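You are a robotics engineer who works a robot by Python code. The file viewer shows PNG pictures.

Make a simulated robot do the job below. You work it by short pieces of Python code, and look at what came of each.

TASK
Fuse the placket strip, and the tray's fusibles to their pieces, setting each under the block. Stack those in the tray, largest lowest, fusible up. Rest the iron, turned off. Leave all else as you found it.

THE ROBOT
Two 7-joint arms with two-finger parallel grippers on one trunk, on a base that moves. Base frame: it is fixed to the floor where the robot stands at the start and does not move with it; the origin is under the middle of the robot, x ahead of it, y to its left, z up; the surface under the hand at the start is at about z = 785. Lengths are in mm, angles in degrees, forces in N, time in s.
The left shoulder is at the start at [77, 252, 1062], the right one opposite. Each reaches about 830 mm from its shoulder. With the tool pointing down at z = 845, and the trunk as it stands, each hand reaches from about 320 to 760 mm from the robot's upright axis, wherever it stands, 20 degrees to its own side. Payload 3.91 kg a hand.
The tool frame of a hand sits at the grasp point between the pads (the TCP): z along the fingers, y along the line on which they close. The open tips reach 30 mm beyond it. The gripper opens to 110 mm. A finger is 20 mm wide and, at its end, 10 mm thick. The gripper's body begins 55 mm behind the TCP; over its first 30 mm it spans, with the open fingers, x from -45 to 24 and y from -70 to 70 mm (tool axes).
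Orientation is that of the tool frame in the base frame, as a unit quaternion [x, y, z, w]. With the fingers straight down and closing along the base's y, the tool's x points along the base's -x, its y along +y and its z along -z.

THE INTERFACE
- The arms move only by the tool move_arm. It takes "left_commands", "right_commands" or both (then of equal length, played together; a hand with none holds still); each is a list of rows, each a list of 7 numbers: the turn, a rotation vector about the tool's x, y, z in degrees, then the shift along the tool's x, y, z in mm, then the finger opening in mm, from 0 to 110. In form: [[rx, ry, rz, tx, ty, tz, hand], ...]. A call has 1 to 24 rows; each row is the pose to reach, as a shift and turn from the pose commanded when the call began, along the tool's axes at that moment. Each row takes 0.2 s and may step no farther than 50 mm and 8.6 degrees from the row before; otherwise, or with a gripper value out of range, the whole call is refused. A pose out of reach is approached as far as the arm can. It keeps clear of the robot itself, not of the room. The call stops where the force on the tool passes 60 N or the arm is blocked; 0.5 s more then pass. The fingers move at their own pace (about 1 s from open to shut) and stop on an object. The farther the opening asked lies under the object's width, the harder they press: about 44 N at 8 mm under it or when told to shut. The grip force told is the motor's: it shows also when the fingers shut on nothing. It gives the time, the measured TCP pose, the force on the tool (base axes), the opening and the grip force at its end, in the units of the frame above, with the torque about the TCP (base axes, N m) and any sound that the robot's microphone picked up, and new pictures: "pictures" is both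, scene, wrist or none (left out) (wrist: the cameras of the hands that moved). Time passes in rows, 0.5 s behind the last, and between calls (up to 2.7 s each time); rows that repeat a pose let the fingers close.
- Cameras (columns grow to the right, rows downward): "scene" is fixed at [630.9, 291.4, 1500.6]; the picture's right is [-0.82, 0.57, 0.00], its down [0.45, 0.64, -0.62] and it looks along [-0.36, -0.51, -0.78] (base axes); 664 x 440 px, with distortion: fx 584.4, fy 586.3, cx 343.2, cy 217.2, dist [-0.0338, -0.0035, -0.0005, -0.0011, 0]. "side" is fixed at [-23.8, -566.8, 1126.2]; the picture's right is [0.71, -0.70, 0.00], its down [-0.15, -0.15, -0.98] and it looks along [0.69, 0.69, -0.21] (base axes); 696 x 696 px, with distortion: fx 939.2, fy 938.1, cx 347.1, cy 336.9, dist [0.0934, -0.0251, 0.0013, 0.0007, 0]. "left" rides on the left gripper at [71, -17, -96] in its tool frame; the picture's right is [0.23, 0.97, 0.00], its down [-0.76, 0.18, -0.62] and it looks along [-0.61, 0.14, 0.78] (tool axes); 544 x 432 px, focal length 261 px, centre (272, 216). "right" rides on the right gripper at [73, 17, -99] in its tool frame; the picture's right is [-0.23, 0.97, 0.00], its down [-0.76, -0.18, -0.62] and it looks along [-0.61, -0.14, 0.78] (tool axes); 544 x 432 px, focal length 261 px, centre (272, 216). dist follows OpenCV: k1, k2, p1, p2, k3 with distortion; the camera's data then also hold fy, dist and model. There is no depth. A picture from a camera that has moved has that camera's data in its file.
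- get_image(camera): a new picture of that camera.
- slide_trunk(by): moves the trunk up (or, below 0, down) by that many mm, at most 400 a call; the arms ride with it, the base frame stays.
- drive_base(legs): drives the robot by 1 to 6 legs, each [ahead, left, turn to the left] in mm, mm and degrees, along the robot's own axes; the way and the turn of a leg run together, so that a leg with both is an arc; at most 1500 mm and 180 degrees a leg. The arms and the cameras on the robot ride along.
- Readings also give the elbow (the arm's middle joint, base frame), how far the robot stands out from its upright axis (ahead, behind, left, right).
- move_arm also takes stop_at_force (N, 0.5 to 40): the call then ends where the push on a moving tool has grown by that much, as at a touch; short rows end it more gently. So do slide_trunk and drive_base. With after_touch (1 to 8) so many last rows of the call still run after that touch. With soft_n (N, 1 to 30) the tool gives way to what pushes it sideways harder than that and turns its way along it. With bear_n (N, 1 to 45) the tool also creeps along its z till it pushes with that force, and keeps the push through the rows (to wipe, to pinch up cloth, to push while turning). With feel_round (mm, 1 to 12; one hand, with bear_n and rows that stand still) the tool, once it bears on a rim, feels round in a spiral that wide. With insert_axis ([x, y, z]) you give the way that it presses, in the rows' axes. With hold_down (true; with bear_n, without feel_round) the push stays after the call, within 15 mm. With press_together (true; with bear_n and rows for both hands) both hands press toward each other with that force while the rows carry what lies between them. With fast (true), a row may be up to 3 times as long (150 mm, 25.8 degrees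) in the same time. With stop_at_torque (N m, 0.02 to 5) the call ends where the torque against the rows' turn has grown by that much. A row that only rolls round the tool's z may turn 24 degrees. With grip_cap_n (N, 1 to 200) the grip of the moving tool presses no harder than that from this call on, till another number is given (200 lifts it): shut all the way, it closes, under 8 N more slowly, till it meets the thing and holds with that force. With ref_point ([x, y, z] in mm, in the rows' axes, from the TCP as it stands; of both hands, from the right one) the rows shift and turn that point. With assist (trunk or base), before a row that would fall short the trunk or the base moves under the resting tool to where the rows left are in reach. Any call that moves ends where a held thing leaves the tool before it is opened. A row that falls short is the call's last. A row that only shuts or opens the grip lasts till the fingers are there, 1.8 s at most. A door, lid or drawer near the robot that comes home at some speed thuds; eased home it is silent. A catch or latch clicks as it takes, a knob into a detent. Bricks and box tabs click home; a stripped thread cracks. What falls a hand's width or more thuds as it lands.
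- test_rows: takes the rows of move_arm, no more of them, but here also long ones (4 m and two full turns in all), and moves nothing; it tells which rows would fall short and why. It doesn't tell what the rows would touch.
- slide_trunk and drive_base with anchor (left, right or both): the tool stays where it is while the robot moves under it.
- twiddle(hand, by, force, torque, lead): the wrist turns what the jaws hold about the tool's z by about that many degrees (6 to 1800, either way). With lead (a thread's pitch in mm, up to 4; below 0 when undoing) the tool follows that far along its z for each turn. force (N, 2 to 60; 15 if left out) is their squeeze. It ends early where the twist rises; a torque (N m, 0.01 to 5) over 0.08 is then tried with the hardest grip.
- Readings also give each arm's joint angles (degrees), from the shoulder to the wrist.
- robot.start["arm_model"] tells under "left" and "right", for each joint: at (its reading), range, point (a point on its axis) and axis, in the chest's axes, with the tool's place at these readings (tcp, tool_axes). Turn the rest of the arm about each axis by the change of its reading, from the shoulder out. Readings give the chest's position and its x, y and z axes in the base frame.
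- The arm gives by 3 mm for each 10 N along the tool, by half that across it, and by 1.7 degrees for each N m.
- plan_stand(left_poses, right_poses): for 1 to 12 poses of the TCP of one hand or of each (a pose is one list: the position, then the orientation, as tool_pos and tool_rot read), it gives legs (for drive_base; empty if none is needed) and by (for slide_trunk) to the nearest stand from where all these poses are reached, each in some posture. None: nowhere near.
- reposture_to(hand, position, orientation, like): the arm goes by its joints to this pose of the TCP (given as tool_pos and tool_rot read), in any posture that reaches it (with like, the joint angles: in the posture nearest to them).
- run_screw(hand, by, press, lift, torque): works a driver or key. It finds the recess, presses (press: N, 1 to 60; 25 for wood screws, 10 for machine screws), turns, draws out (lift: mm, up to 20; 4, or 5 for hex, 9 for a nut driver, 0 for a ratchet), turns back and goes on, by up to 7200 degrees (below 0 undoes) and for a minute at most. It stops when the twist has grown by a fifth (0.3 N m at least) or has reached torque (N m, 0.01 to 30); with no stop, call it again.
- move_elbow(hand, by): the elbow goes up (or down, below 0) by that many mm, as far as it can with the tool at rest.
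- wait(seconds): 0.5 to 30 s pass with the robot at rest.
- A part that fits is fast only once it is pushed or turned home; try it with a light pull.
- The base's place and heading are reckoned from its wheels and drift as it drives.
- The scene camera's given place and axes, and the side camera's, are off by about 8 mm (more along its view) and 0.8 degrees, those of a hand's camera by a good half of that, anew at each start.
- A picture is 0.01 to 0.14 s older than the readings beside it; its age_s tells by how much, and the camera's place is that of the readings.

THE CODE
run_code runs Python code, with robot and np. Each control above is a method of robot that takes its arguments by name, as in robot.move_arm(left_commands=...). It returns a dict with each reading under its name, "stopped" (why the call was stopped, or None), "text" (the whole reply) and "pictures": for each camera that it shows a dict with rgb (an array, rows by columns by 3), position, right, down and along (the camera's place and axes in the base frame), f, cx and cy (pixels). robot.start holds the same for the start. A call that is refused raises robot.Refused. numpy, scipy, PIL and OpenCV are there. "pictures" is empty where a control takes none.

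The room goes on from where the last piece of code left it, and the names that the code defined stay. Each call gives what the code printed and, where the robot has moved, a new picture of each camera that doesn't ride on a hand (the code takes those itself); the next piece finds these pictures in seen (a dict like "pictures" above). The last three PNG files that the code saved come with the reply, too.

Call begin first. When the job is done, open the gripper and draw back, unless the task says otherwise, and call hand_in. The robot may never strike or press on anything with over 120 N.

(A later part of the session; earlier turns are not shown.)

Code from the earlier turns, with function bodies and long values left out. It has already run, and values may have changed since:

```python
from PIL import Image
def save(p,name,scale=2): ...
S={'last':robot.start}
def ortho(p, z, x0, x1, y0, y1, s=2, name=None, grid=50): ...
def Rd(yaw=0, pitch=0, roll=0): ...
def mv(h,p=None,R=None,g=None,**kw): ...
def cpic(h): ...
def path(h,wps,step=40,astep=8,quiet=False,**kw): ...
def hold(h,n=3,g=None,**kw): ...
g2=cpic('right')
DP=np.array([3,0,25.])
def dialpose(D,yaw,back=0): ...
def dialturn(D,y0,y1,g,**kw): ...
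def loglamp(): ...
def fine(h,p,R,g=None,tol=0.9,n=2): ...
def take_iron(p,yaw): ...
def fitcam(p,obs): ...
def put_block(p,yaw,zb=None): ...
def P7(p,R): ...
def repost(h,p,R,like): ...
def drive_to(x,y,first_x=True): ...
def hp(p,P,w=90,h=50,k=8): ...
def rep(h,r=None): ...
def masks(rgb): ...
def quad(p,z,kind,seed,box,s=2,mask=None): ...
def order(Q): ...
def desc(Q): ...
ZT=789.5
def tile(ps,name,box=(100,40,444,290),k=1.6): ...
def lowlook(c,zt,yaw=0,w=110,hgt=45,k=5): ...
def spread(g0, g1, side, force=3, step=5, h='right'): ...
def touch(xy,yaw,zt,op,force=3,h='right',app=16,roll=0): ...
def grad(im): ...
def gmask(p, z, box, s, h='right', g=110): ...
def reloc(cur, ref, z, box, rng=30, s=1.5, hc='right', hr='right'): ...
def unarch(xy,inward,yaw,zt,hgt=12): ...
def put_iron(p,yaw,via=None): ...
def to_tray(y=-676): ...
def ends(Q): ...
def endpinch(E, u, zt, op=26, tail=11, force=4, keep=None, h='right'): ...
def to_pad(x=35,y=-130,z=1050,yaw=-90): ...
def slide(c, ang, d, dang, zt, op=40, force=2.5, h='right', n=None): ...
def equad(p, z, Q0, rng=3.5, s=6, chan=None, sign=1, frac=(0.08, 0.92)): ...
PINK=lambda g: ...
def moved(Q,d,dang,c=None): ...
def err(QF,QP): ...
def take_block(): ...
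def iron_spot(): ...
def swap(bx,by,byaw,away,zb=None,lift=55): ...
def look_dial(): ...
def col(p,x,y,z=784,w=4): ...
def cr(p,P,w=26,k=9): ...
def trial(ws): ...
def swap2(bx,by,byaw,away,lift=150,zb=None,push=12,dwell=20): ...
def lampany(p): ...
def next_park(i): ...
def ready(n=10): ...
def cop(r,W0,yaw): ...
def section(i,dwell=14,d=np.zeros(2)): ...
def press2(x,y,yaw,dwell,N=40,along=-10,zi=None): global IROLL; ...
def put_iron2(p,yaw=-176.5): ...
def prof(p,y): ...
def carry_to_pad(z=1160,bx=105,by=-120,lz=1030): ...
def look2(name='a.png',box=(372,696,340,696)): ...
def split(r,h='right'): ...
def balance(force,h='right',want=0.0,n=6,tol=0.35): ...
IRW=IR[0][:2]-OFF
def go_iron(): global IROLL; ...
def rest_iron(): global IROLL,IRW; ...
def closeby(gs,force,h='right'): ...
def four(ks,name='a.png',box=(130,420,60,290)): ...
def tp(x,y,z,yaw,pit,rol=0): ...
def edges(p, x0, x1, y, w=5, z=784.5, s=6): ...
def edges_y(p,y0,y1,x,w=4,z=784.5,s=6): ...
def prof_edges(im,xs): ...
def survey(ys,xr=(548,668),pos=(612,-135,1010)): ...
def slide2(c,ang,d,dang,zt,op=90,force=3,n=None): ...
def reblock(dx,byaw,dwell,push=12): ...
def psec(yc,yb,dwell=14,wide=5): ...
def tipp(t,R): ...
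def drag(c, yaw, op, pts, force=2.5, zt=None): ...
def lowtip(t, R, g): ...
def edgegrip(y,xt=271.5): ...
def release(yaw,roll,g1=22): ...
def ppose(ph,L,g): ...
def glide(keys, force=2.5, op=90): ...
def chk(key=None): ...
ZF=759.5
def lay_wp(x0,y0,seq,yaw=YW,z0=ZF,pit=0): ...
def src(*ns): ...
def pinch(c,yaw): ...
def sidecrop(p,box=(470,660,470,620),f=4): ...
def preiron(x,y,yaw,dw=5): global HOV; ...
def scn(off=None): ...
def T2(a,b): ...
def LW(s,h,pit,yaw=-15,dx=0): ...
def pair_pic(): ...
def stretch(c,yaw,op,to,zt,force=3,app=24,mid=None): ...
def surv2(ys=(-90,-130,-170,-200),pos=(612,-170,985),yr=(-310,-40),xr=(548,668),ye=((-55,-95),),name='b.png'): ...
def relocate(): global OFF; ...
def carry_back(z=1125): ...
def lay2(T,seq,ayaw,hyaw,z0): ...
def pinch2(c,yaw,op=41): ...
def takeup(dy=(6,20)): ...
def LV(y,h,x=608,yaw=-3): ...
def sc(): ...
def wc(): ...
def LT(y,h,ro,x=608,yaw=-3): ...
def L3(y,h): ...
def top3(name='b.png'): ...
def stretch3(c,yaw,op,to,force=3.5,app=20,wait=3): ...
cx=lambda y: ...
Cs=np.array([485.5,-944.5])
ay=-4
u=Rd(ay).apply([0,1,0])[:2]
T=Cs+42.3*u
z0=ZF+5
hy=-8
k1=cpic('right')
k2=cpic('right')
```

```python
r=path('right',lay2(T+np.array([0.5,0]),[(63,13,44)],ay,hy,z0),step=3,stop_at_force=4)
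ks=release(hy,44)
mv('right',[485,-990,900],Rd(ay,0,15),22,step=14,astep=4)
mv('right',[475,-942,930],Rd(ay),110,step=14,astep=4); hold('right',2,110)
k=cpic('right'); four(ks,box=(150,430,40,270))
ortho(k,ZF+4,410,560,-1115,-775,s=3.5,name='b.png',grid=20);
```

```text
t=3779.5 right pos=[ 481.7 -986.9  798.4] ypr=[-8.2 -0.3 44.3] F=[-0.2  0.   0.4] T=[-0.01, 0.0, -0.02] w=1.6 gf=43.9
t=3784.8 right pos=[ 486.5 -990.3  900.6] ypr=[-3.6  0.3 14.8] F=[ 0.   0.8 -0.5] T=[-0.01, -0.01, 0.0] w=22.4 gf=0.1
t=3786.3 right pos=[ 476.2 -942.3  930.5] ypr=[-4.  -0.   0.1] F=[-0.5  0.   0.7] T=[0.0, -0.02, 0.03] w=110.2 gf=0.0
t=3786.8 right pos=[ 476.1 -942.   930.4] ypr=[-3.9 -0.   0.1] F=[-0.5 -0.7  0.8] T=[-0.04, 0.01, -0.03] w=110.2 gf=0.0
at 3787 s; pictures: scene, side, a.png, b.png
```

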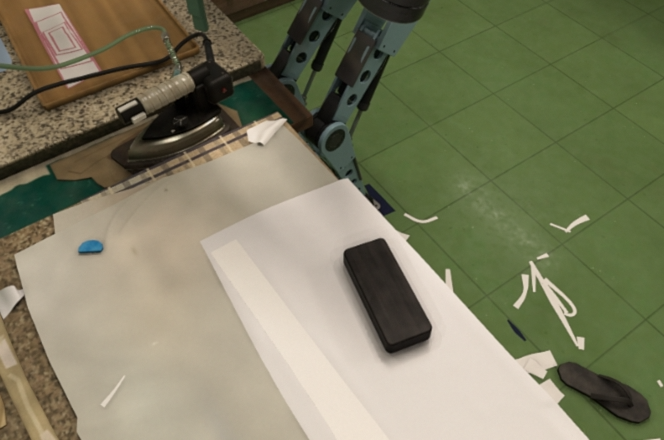

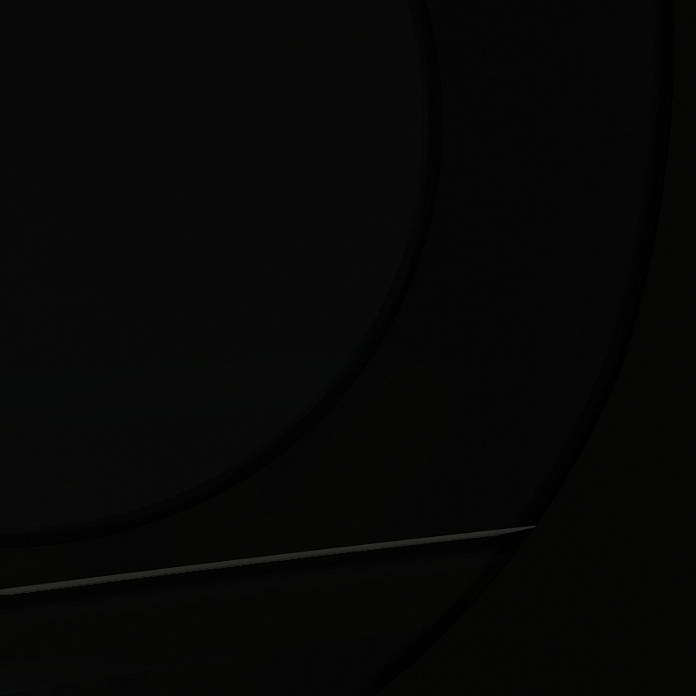

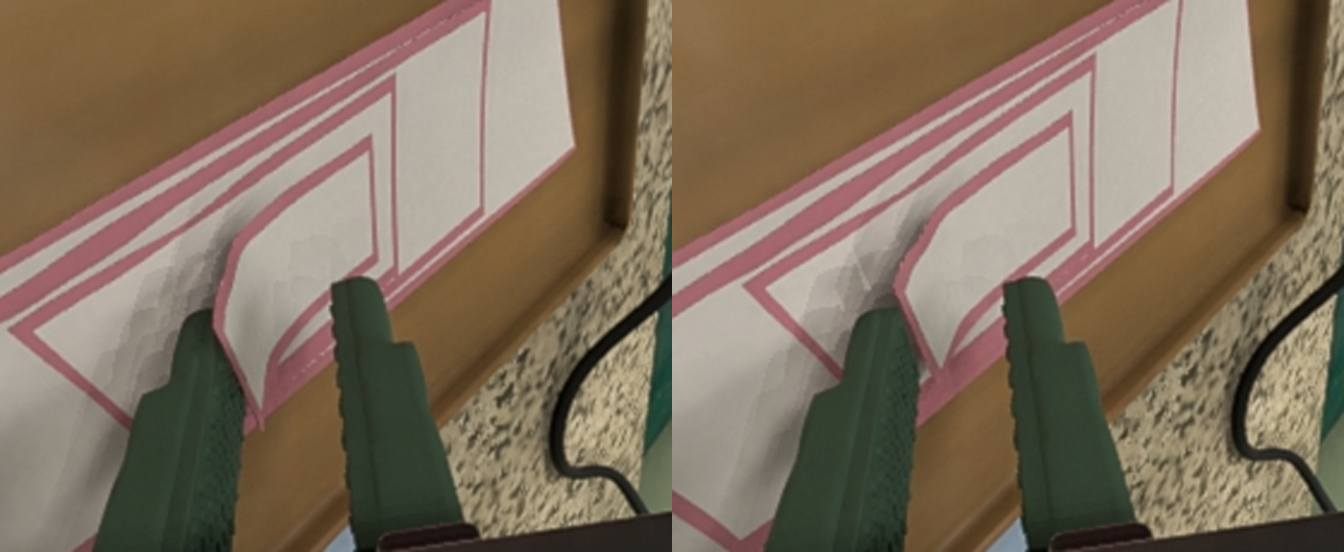

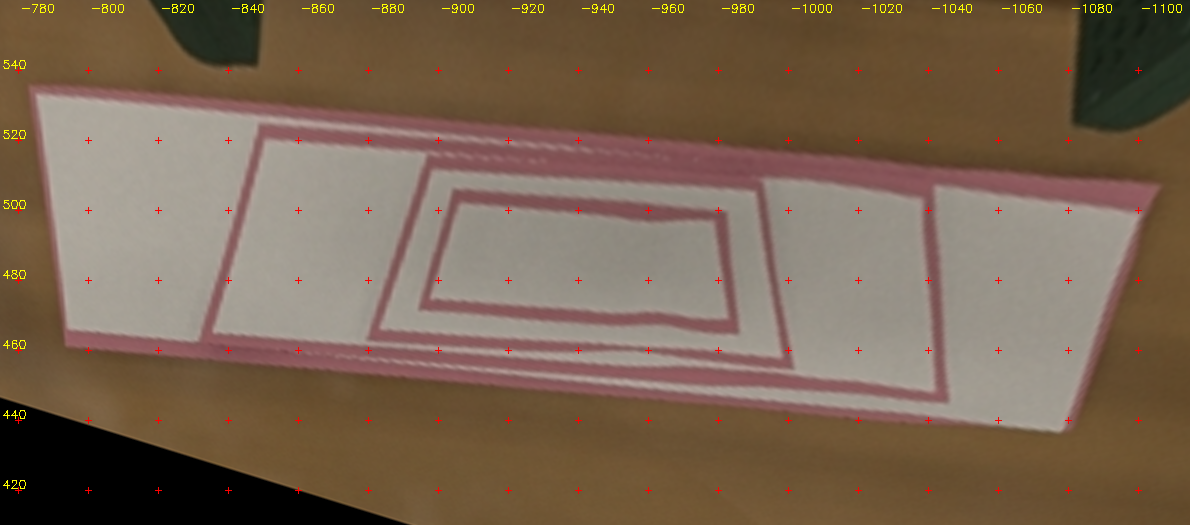

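```python
im=lowlook((485,-943),ZT+12,yaw=-4,w=200,hgt=60,k=3)
Image.fromarray(im).save('a.png')
mv('right',[440,-942,1000],Rd(-4),110,step=25); k=cpic('right'); save(k,'b.png',1.8)
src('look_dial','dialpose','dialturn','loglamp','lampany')
```

```text
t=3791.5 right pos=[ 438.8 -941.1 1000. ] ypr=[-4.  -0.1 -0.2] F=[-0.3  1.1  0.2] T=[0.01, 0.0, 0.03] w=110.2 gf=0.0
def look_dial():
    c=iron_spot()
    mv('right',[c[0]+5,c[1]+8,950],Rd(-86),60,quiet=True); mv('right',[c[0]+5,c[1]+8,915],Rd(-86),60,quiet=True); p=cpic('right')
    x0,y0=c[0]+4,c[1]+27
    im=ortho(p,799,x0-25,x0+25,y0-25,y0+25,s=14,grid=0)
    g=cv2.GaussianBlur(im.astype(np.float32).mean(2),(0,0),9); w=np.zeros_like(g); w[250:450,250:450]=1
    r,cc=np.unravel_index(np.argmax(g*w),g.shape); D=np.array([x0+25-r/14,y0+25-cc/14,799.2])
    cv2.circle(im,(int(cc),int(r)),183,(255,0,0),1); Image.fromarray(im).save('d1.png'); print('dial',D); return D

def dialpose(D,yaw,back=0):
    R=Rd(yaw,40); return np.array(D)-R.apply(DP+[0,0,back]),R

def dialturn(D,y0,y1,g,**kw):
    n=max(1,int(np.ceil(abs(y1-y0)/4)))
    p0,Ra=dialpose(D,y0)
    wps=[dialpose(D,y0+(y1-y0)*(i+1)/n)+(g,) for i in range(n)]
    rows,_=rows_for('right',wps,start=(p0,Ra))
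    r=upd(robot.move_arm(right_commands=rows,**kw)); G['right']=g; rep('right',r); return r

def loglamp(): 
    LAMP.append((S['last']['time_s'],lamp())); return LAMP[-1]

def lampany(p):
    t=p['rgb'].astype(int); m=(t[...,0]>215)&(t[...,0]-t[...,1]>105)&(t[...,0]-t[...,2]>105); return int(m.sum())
at 3791 s; pictures: scene, side, a.png, b.png
```

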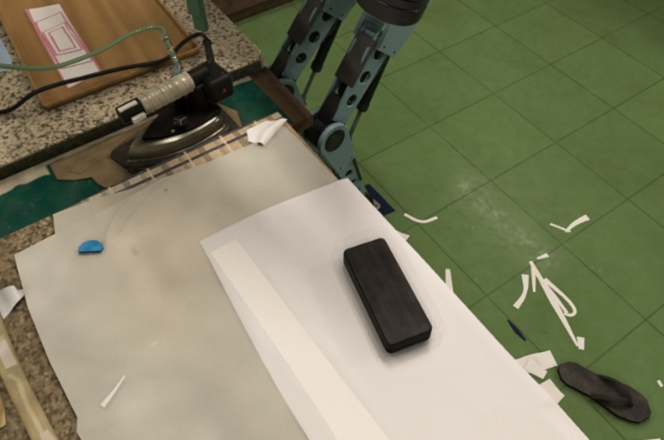

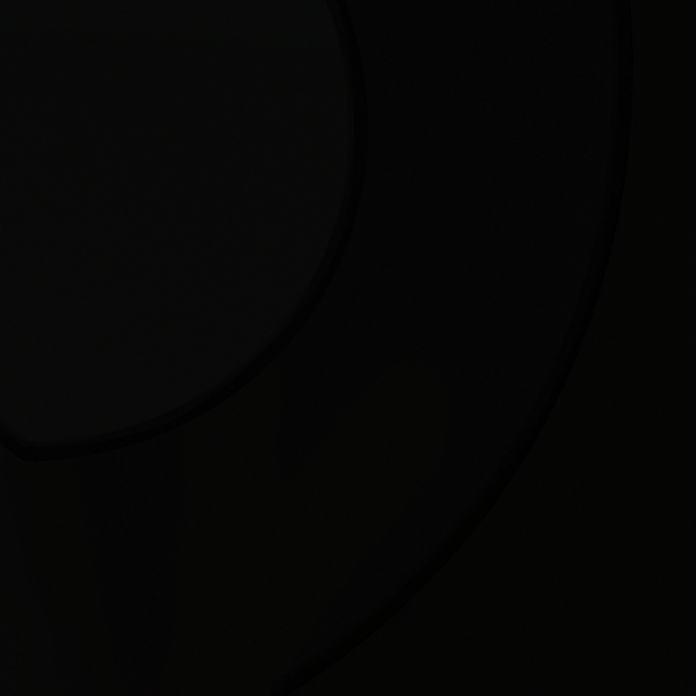

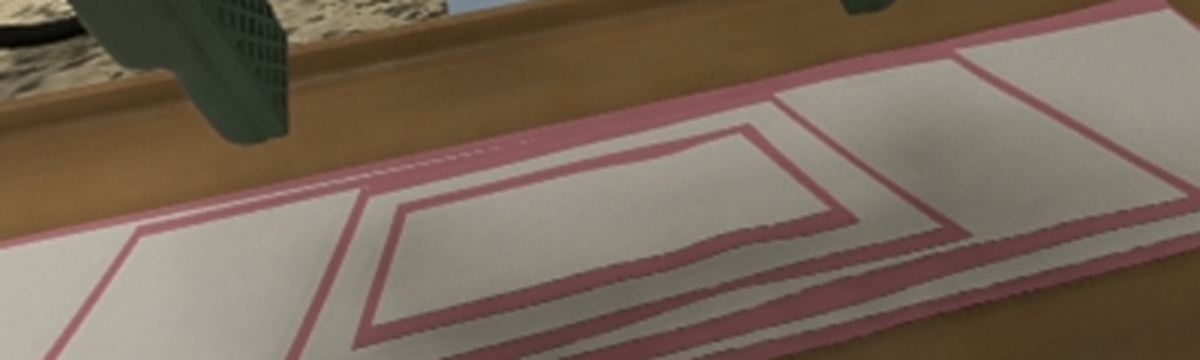

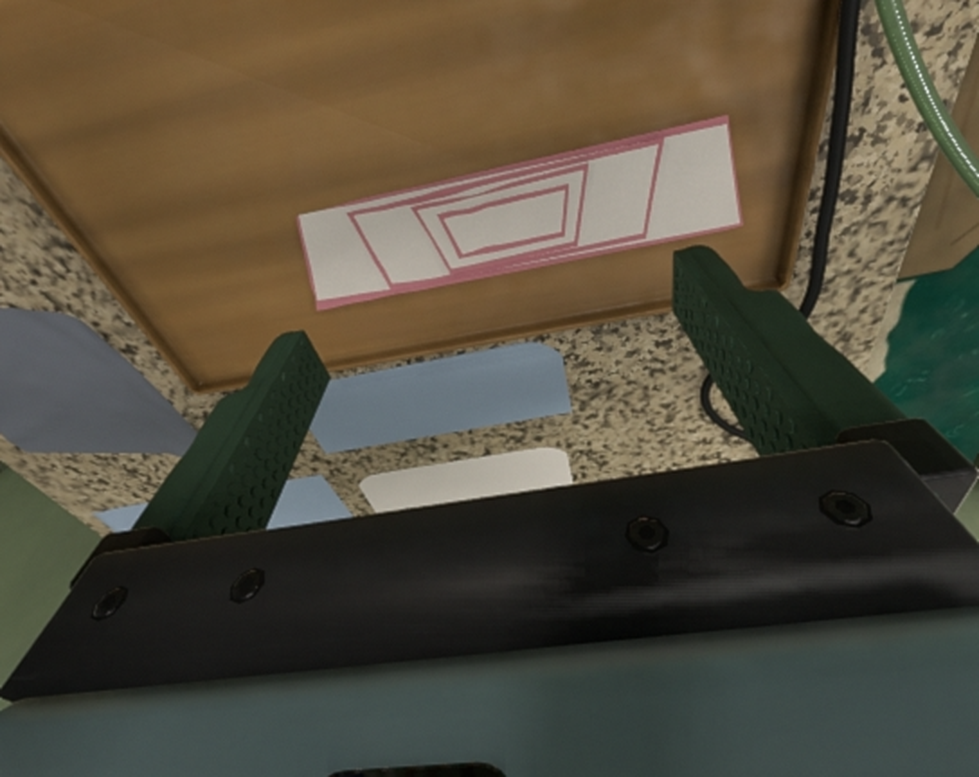

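```python
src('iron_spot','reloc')
b=S['last']['robot x, y, heading']
r=path('right',[([440,-940,1070],Rd(-4),60),([b[0]+335,b[1]-270,1125],Rd(-60),60)],step=25,astep=6); assert not r['bad']
drive_to(b[0],-165,first_x=False)
b=S['last']['robot x, y, heading']
r=mv('right',[b[0]+430,b[1]-130,1100],Rd(-85),60,step=25,astep=6)
drive_to(42,-165)
k=relocate(); save(k,'a.png',1.6); print(S['last']['robot x, y, heading'])
```

```text
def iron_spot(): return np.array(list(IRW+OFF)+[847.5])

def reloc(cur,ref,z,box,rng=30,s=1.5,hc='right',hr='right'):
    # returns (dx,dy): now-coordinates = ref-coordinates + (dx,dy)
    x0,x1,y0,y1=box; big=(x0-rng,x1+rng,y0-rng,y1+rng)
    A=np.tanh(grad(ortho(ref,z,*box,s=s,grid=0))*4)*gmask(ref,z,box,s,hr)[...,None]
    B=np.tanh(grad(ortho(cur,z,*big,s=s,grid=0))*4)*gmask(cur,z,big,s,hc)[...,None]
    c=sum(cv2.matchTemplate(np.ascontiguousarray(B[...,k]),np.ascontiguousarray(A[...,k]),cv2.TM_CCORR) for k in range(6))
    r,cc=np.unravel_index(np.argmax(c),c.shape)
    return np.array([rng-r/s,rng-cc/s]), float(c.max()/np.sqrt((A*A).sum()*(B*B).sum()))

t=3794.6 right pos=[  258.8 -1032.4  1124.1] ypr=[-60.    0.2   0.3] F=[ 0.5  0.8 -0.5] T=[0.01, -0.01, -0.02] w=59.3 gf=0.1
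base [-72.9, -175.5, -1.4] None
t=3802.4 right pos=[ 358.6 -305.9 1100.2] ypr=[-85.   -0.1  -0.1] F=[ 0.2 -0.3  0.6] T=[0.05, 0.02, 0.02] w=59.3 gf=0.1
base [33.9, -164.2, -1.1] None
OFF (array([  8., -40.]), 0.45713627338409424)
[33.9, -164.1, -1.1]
at 3806 s; pictures: scene, side, a.png
```

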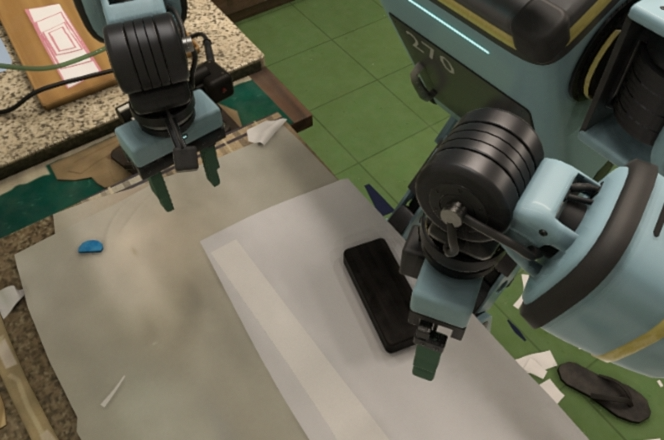

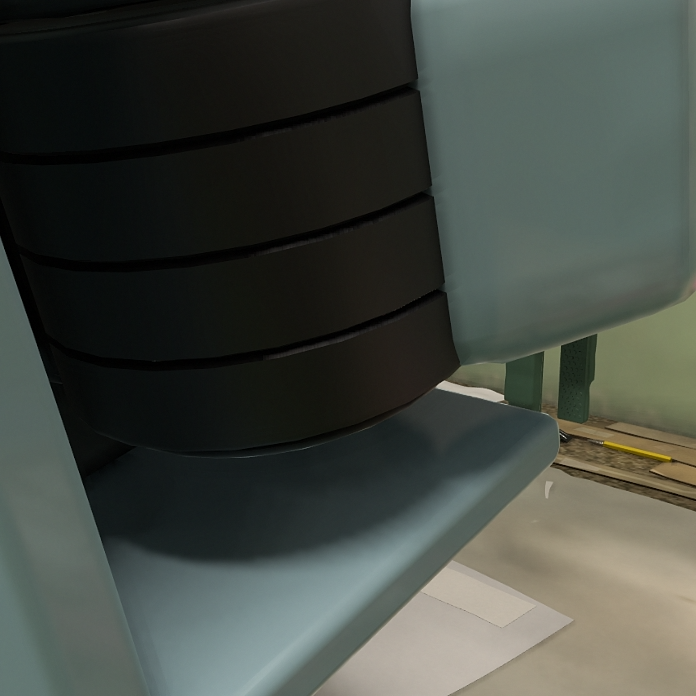

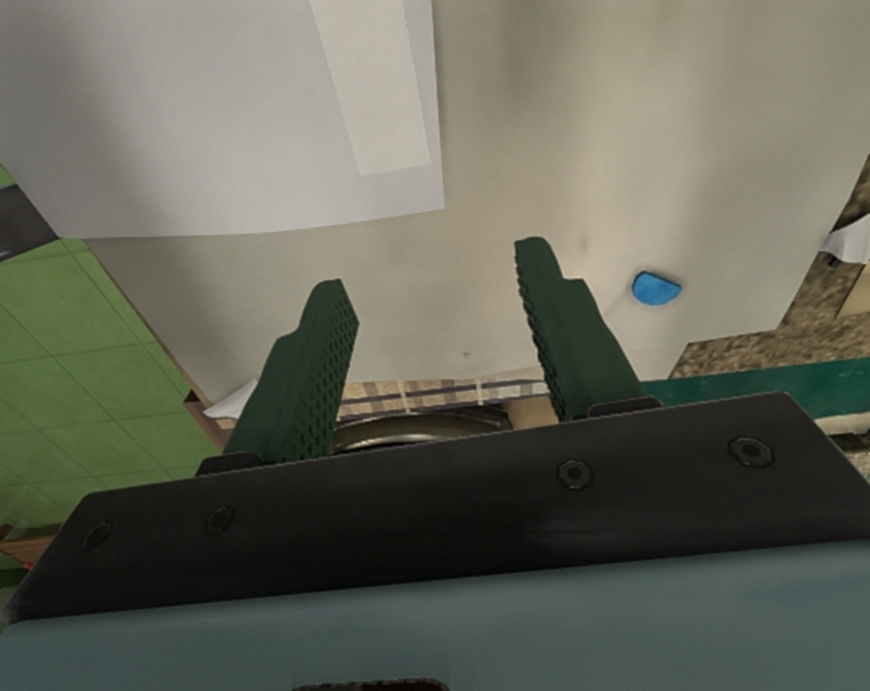

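```python
res=reloc(k,g2,782,(440,535,-262,-180),rng=70); print(res)
OFF=res[0]
A=ortho(g2,782,400,720,-420,-160,s=2,grid=0); B=ortho(k,782,400+OFF[0],720+OFF[0],-420+OFF[1],-160+OFF[1],s=2,grid=0)
h=min(A.shape[0],B.shape[0]); w=min(A.shape[1],B.shape[1])
Image.fromarray(np.hstack([A[:h,:w],B[:h,:w]])).save('a.png')
```

```text
(array([  8., -40.]), 0.41235706210136414)
at 3806 s; pictures: a.png
```

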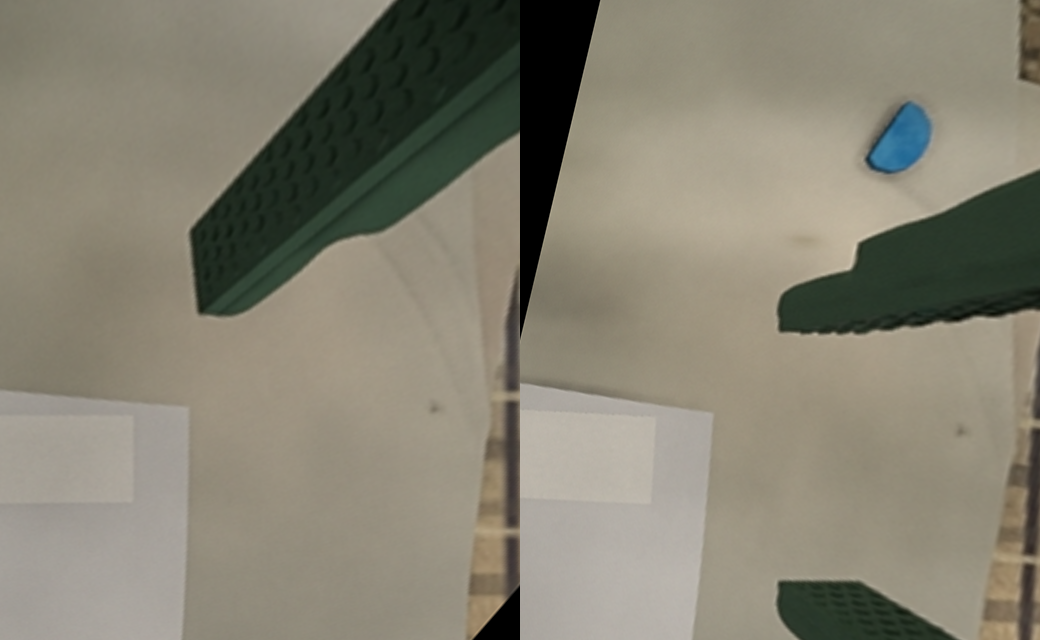

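```python
r=path('right',[([470,-400,1010],Rd(-90),60),([420,-530,1010],Rd(-90),60)],step=25)
k1=cpic('right')
r=mv('right',[420,-530,960],Rd(-90),60,step=25); k2=cpic('right')
save(k2,'a.png',1.8)
ortho(k2,799,330,510,-620,-440,s=5,name='b.png',grid=20);
print(DP)
```

```text
t=3809.2 right pos=[ 422.8 -530.1 1010.8] ypr=[-89.8  -0.2  -0.1] F=[-0.5  0.2 -0.1] T=[0.03, -0.01, 0.02] w=59.8 gf=0.1
t=3810.2 right pos=[ 418.6 -531.6  959. ] ypr=[-90.    0.2   0.2] F=[0.4 0.2 0.2] T=[0.0, 0.0, 0.03] w=59.8 gf=0.0
[ 3.  0. 25.]
at 3810 s; pictures: scene, side, a.png, b.png
```

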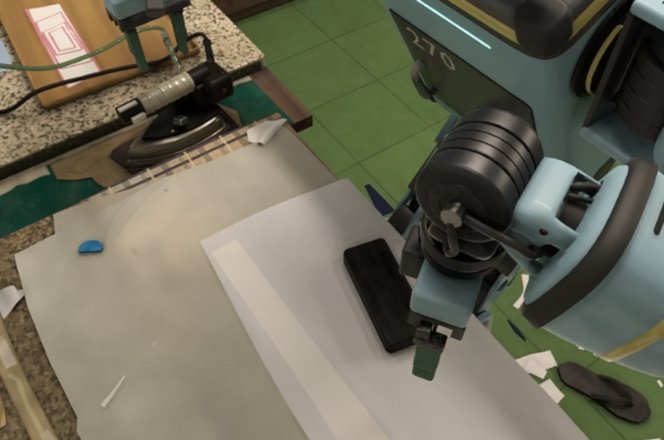

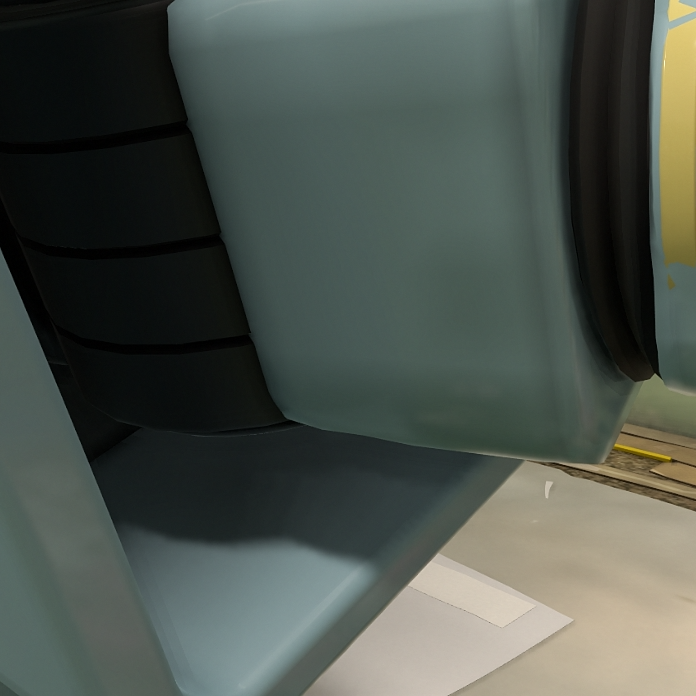

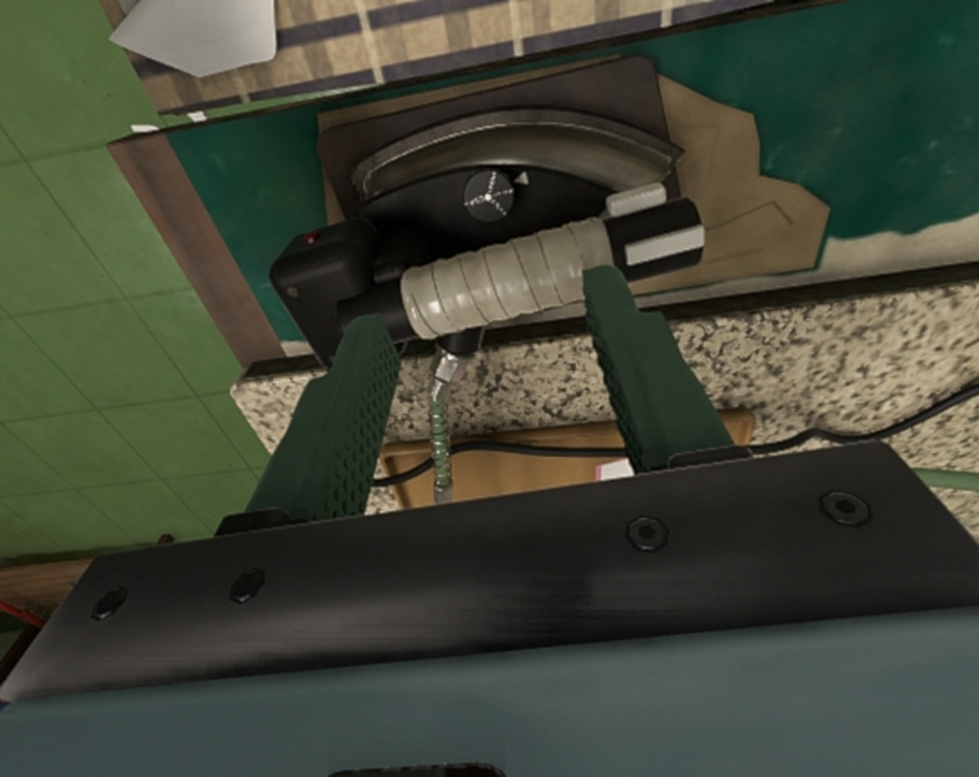

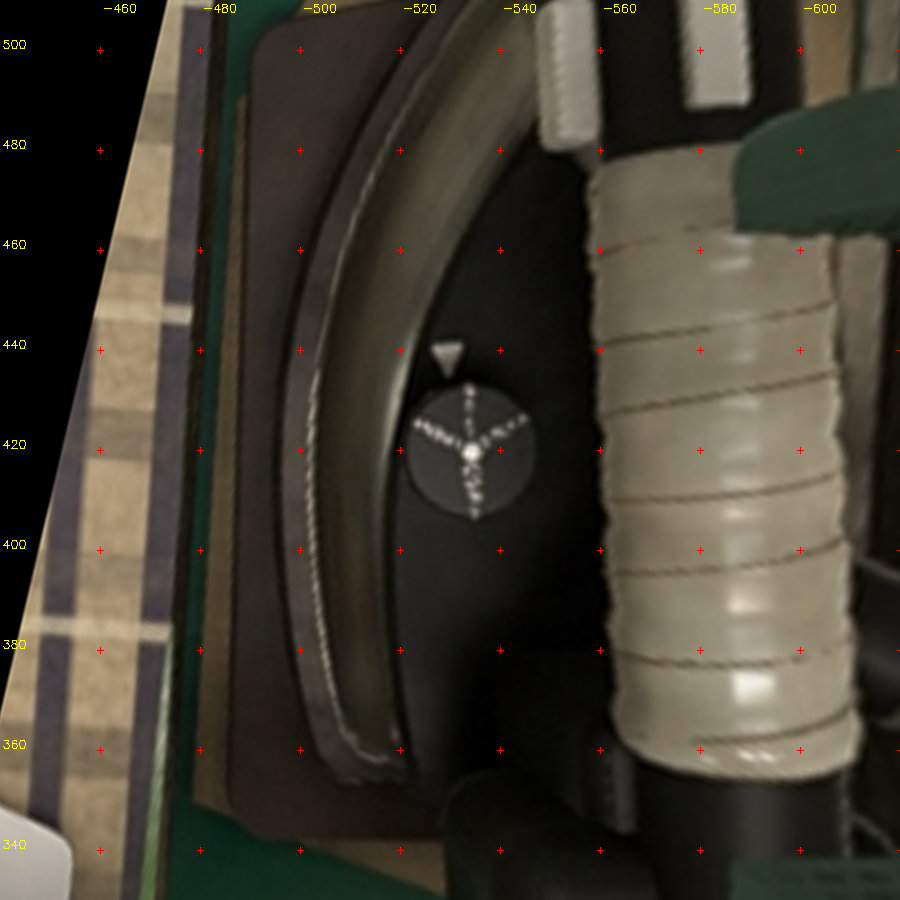

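```python
OFFT=OFF.copy(); OFF=np.array([415.5,-561.3])-IRW
Dd=look_dial(); k=cpic('right'); save(k,'a.png',1.8); print(loglamp())
```

```text
dial [ 419.9 -534.2  799.2]
(3811.7, (29, 129))
at 3812 s; pictures: scene, side, d1.png, a.png
```

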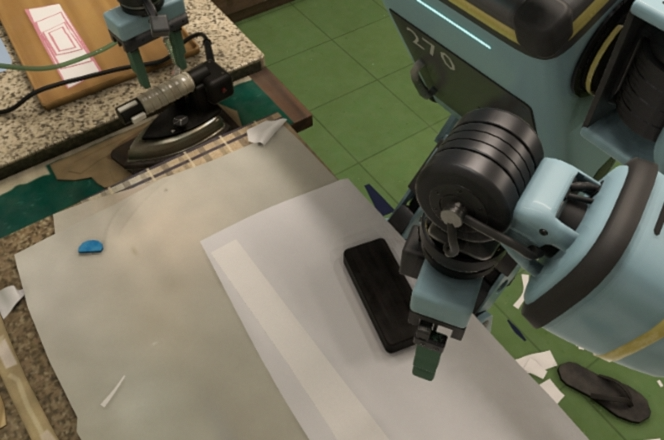

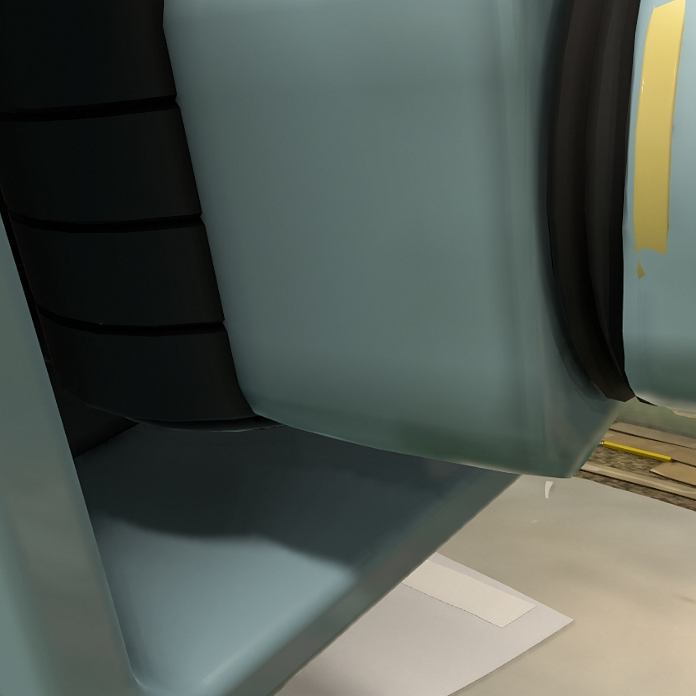

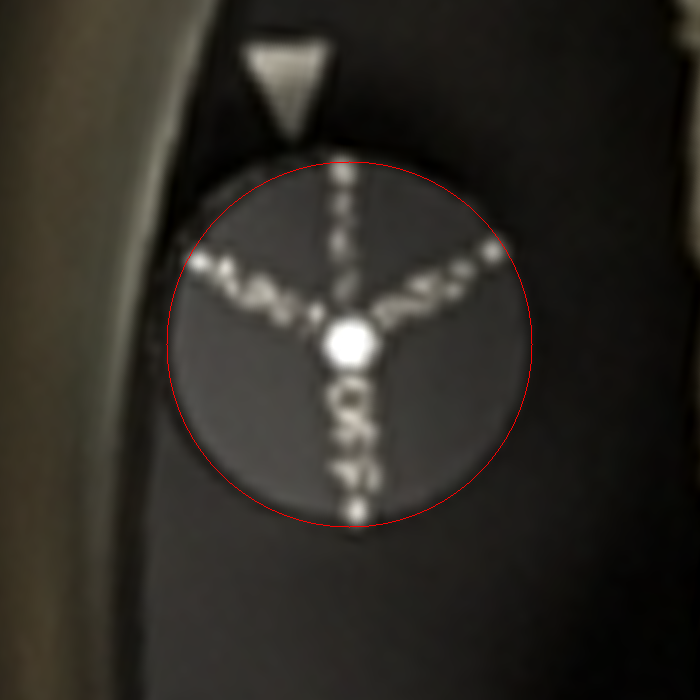

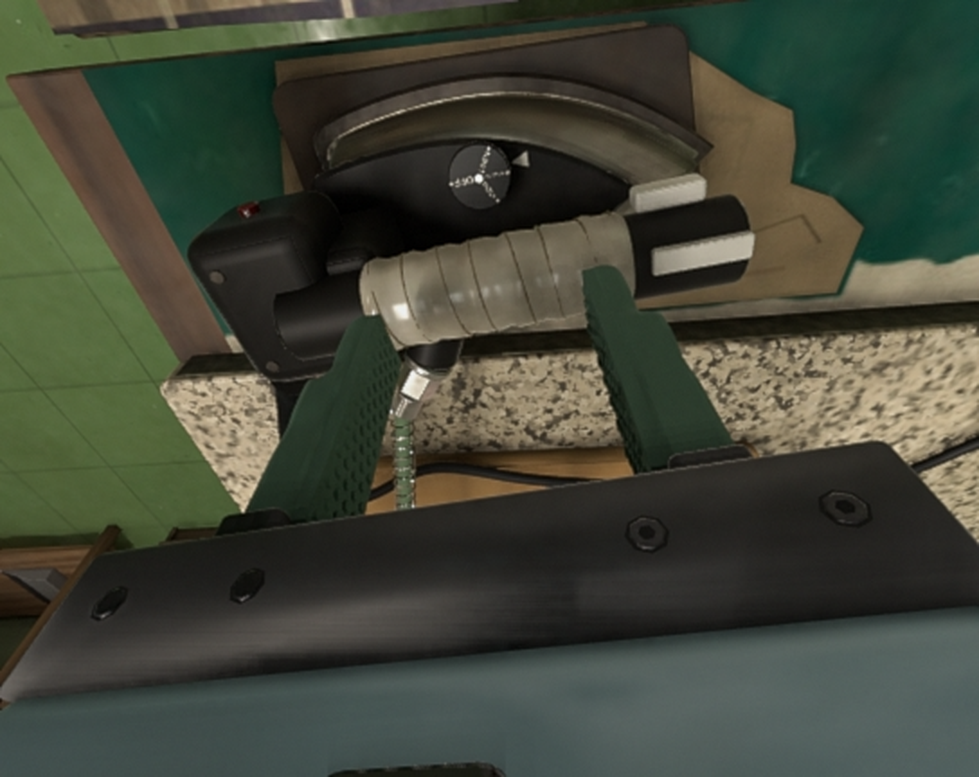

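```python
Dc=Dd+np.array([0,0,-2.5])
mv('right',[420,-500,960],Rd(-88),38,quiet=True)
r=path('right',[dialpose(Dc,-88,110)+(38,),dialpose(Dc,-88,90)+(38,),dialpose(Dc,-88,45)+(38,)],step=20,astep=6)
k1=cpic('right')
r=path('right',[dialpose(Dc,-88,0)+(38,)],step=8,stop_at_force=6)
fine('right',*dialpose(Dc,-88,0))
k2=cpic('right'); four([k1,k2],box=(150,430,120,350))
```

```text
t=3815.1 right pos=[ 418.1 -489.9  853.5] ypr=[-87.7  40.2   0. ] F=[-0.6 -0.2 -0.8] T=[0.0, -0.01, 0.02] w=37.6 gf=0.0
t=3817.5 right pos=[ 419.6 -520.1  817.2] ypr=[-88.2  40.    0. ] F=[-0.1 -0.2 -0.3] T=[-0.03, -0.02, -0.03] w=37.6 gf=0.0
at 3817 s; pictures: scene, side, a.png
```

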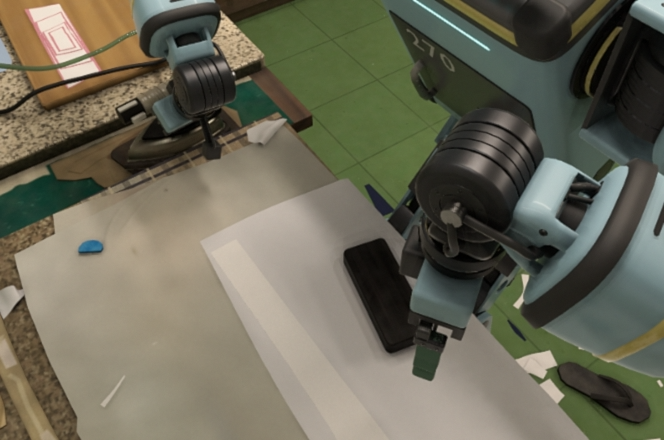

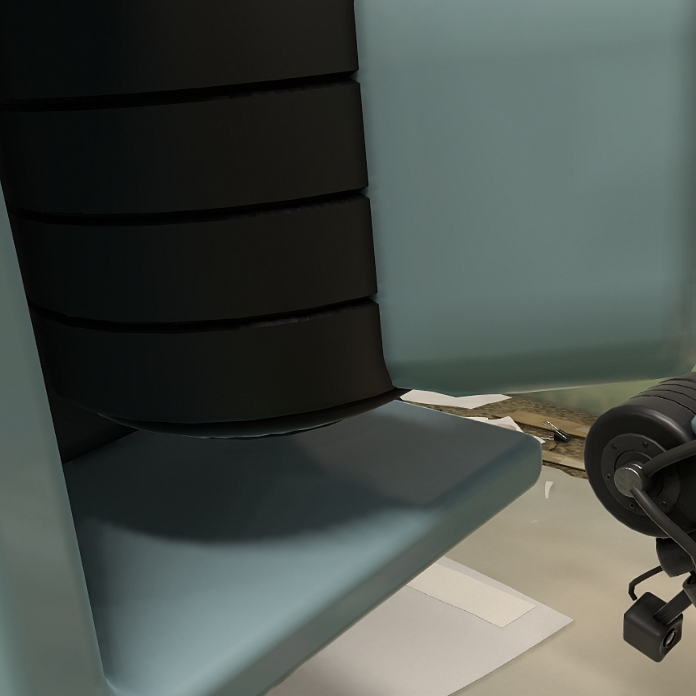

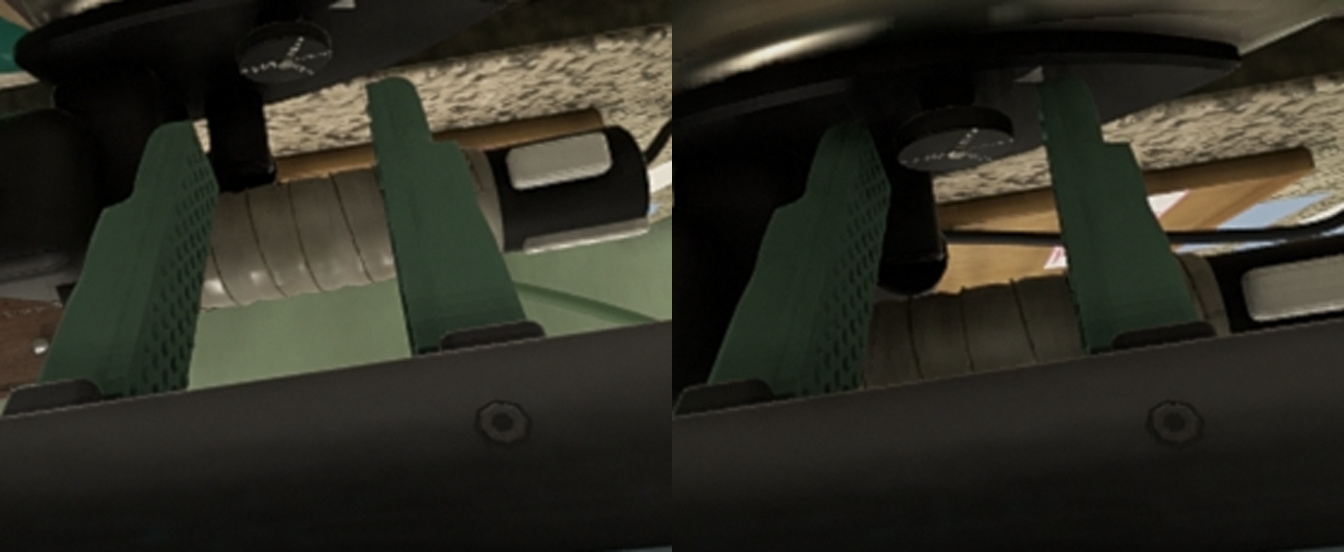

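```python
def stroke(y0,y1,ycur,**kw):
    dialturn(Dc,ycur,y0,36,stop_at_force=8); fine('right',*dialpose(Dc,y0,0))
    hold('right',2,0,grip_cap_n=12); r=hold('right',3,0)
    r=dialturn(Dc,y0,y1,0,stop_at_force=12,**kw); print('   ',r['stopped'], [l for l in r['text'].split('\n') if 'sound' in l or 'heard' in l or 'click' in l])
    hold('right',3,36); return r
ks=[]
stroke(-103,-73,-88); stroke(-103,-73,-73)
dialturn(Dc,-73,-88,36); ks.append(cpic('right'))
path('right',[dialpose(Dc,-88,45)+(38,)],step=10,quiet=True); ks.append(cpic('right'))
four(ks,box=(200,340,110,230))
```

```text
t=3818.7 right pos=[ 424.4 -520.7  816.4] ypr=[-103.3   40.     0. ] F=[ 0.6 -0.4 -0.8] T=[-0.01, 0.01, 0.03] w=35.6 gf=0.1
t=3820.8 right pos=[ 423.1 -521.2  816.4] ypr=[-102.8   40.2   -0.1] F=[ 0.8  0.  -0.2] T=[0.02, 0.01, 0.0] w=26.4 gf=12.5
t=3821.5 right pos=[ 423.1 -521.2  816.4] ypr=[-102.8   40.2   -0.1] F=[0.9 0.7 0. ] T=[0.0, 0.0, 0.06] w=26.4 gf=12.6
t=3823.5 right pos=[ 416.5 -521.7  816.3] ypr=[-72.9  40.1   0.1] F=[ 1.1  0.5 -0.2] T=[0.0, 0.01, -0.02] w=26.4 gf=12.9
    None []
t=3824.5 right pos=[ 416.4 -521.7  816.3] ypr=[-72.9  40.1   0.1] F=[-0.5 -0.1 -0.1] T=[0.01, -0.01, -0.01] w=35.7 gf=0.1
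t=3826.6 right pos=[ 423.  -521.1  817.4] ypr=[-103.2   40.     0. ] F=[-0.5  0.8  0.6] T=[-0.02, -0.01, 0.02] w=35.7 gf=0.2
t=3828.0 right pos=[ 422.8 -521.1  817.4] ypr=[-103.2   40.1   -0.1] F=[-1.5 -0.5 -0.4] T=[0.05, 0.0, 0.0] w=26.6 gf=10.2
t=3828.7 right pos=[ 422.9 -521.1  817.4] ypr=[-103.3   40.1   -0.1] F=[-1.4  0.1 -0.4] T=[0.01, 0.0, -0.05] w=26.6 gf=10.4
t=3830.7 right pos=[ 415.4 -521.6  818.1] ypr=[-73.1  40.1   0.2] F=[ 1.4  0.3 -0.1] T=[-0.01, 0.01, 0.02] w=26.6 gf=10.1
    None []
t=3831.6 right pos=[ 415.4 -521.6  818.1] ypr=[-73.1  40.1   0.2] F=[ 0.2 -0.1  0.5] T=[-0.01, 0.0, 0.0] w=35.7 gf=0.1
t=3832.9 right pos=[ 419.7 -521.4  816.4] ypr=[-87.9  39.9   0.2] F=[-0.2  0.   0.1] T=[-0.02, -0.01, 0.05] w=35.7 gf=0.2
at 3834 s; pictures: scene, side, a.png
```

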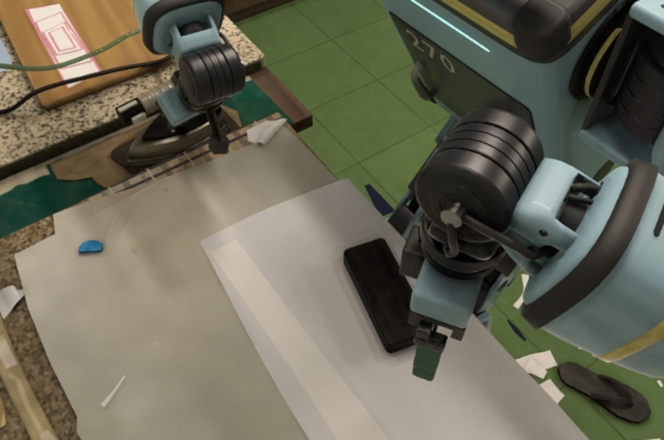

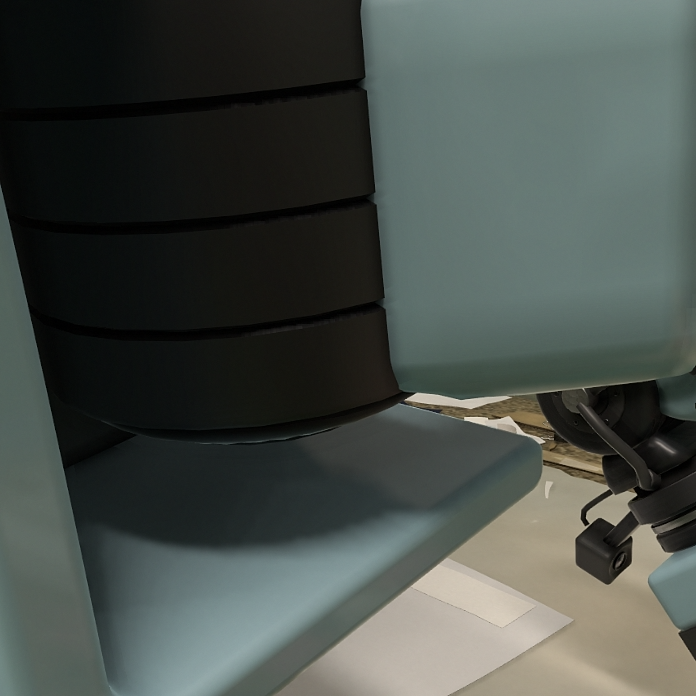

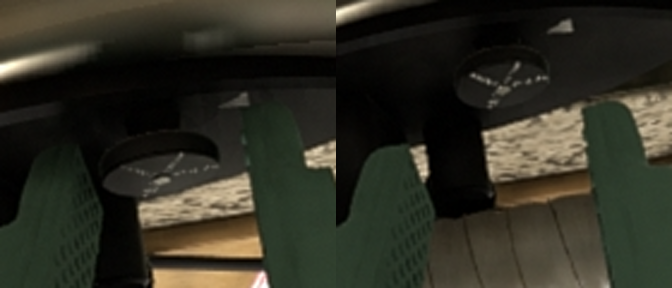

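```python
def dview(k): return ortho(k,Dd[2],Dd[0]-22,Dd[0]+22,Dd[1]-22,Dd[1]+22,s=10,grid=0)
v0=dview(ks[1])
path('right',[dialpose(Dc,-88,0)+(36,)],step=8,stop_at_force=6,quiet=True); fine('right',*dialpose(Dc,-88,0))
stroke(-103,-73,-88); stroke(-103,-73,-73); stroke(-103,-73,-73)
dialturn(Dc,-73,-88,36)
path('right',[dialpose(Dc,-88,45)+(38,)],step=10,quiet=True); v1=dview(cpic('right'))
Image.fromarray(np.hstack([v0,v1])).save('a.png')
```

```text
t=3839.2 right pos=[ 423.5 -520.4  817. ] ypr=[-103.3   40.2    0.1] F=[ 0.5  0.2 -0.2] T=[0.01, 0.0, -0.02] w=35.6 gf=0.0
t=3841.5 right pos=[ 422.2 -521.8  819.8] ypr=[-102.3   39.5   -0.2] F=[-0.2  0.4  0.6] T=[0.0, -0.03, 0.01] w=26.7 gf=12.6
t=3842.2 right pos=[ 422.2 -521.7  819.8] ypr=[-102.3   39.5   -0.2] F=[-0.6  0.5 -0.8] T=[0.0, 0.02, -0.01] w=26.7 gf=12.1
t=3844.2 right pos=[ 415.6 -521.9  819.5] ypr=[-72.6  39.7   0. ] F=[ 0.9  1.3 -0.6] T=[0.04, -0.04, 0.04] w=26.7 gf=12.5
    None []
t=3845.2 right pos=[ 415.6 -521.9  819.5] ypr=[-72.6  39.7   0. ] F=[-0.5  0.3 -0.6] T=[-0.02, -0.01, -0.03] w=35.8 gf=0.0
t=3847.3 right pos=[ 423.1 -521.3  818.8] ypr=[-102.6   39.5   -0.3] F=[-0.3  0.2  0. ] T=[0.04, -0.01, -0.01] w=35.8 gf=0.1
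t=3849.5 right pos=[ 423.  -521.2  816.3] ypr=[-102.8   40.2   -0.1] F=[-2.2  1.1  0.2] T=[0.01, -0.05, -0.03] w=26.6 gf=12.5
t=3850.2 right pos=[ 423.1 -521.2  816.3] ypr=[-103.    40.1    0.1] F=[-1.5  2.2  0.2] T=[-0.02, 0.01, -0.05] w=26.6 gf=12.3
t=3852.3 right pos=[ 415.6 -520.8  816.2] ypr=[-73.5  40.2   0.4] F=[-0.6  0.3 -0.2] T=[0.02, -0.06, -0.03] w=26.6 gf=12.6
    None []
t=3853.3 right pos=[ 415.4 -520.9  816.3] ypr=[-72.8  40.1   0.4] F=[-0.2  0.2  0.7] T=[0.01, 0.0, -0.02] w=35.5 gf=0.0
t=3855.4 right pos=[ 423.8 -521.3  816.1] ypr=[-103.4   40.2    0.5] F=[-0.4 -0.6  0. ] T=[0.01, 0.02, 0.02] w=35.5 gf=0.0
t=3857.1 right pos=[ 422.6 -521.4  817.8] ypr=[-103.    39.9   -0.1] F=[ 2.5 -1.6 -0.1] T=[-0.03, -0.01, 0.0] w=26.5 gf=12.4
t=3857.8 right pos=[ 422.5 -521.3  817.8] ypr=[-103.    39.9   -0.1] F=[ 0.9 -1.6  0.6] T=[0.0, -0.01, 0.02] w=26.5 gf=12.5
t=3859.8 right pos=[ 415.5 -522.2  817.4] ypr=[-72.7  39.7  -0.3] F=[1.5 0.2 0.1] T=[0.04, -0.16, 0.0] w=26.5 gf=12.1
    None []
t=3860.8 right pos=[ 415.5 -522.3  817.4] ypr=[-72.7  39.7  -0.3] F=[-0.2 -1.1  0.7] T=[-0.01, 0.04, -0.02] w=35.6 gf=0.1
t=3862.0 right pos=[ 419.5 -519.5  817.3] ypr=[-87.5  39.9  -0.6] F=[ 0.5  0.4 -0.9] T=[0.0, -0.01, -0.02] w=35.6 gf=0.0
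at 3864 s; pictures: scene, side, a.png
```

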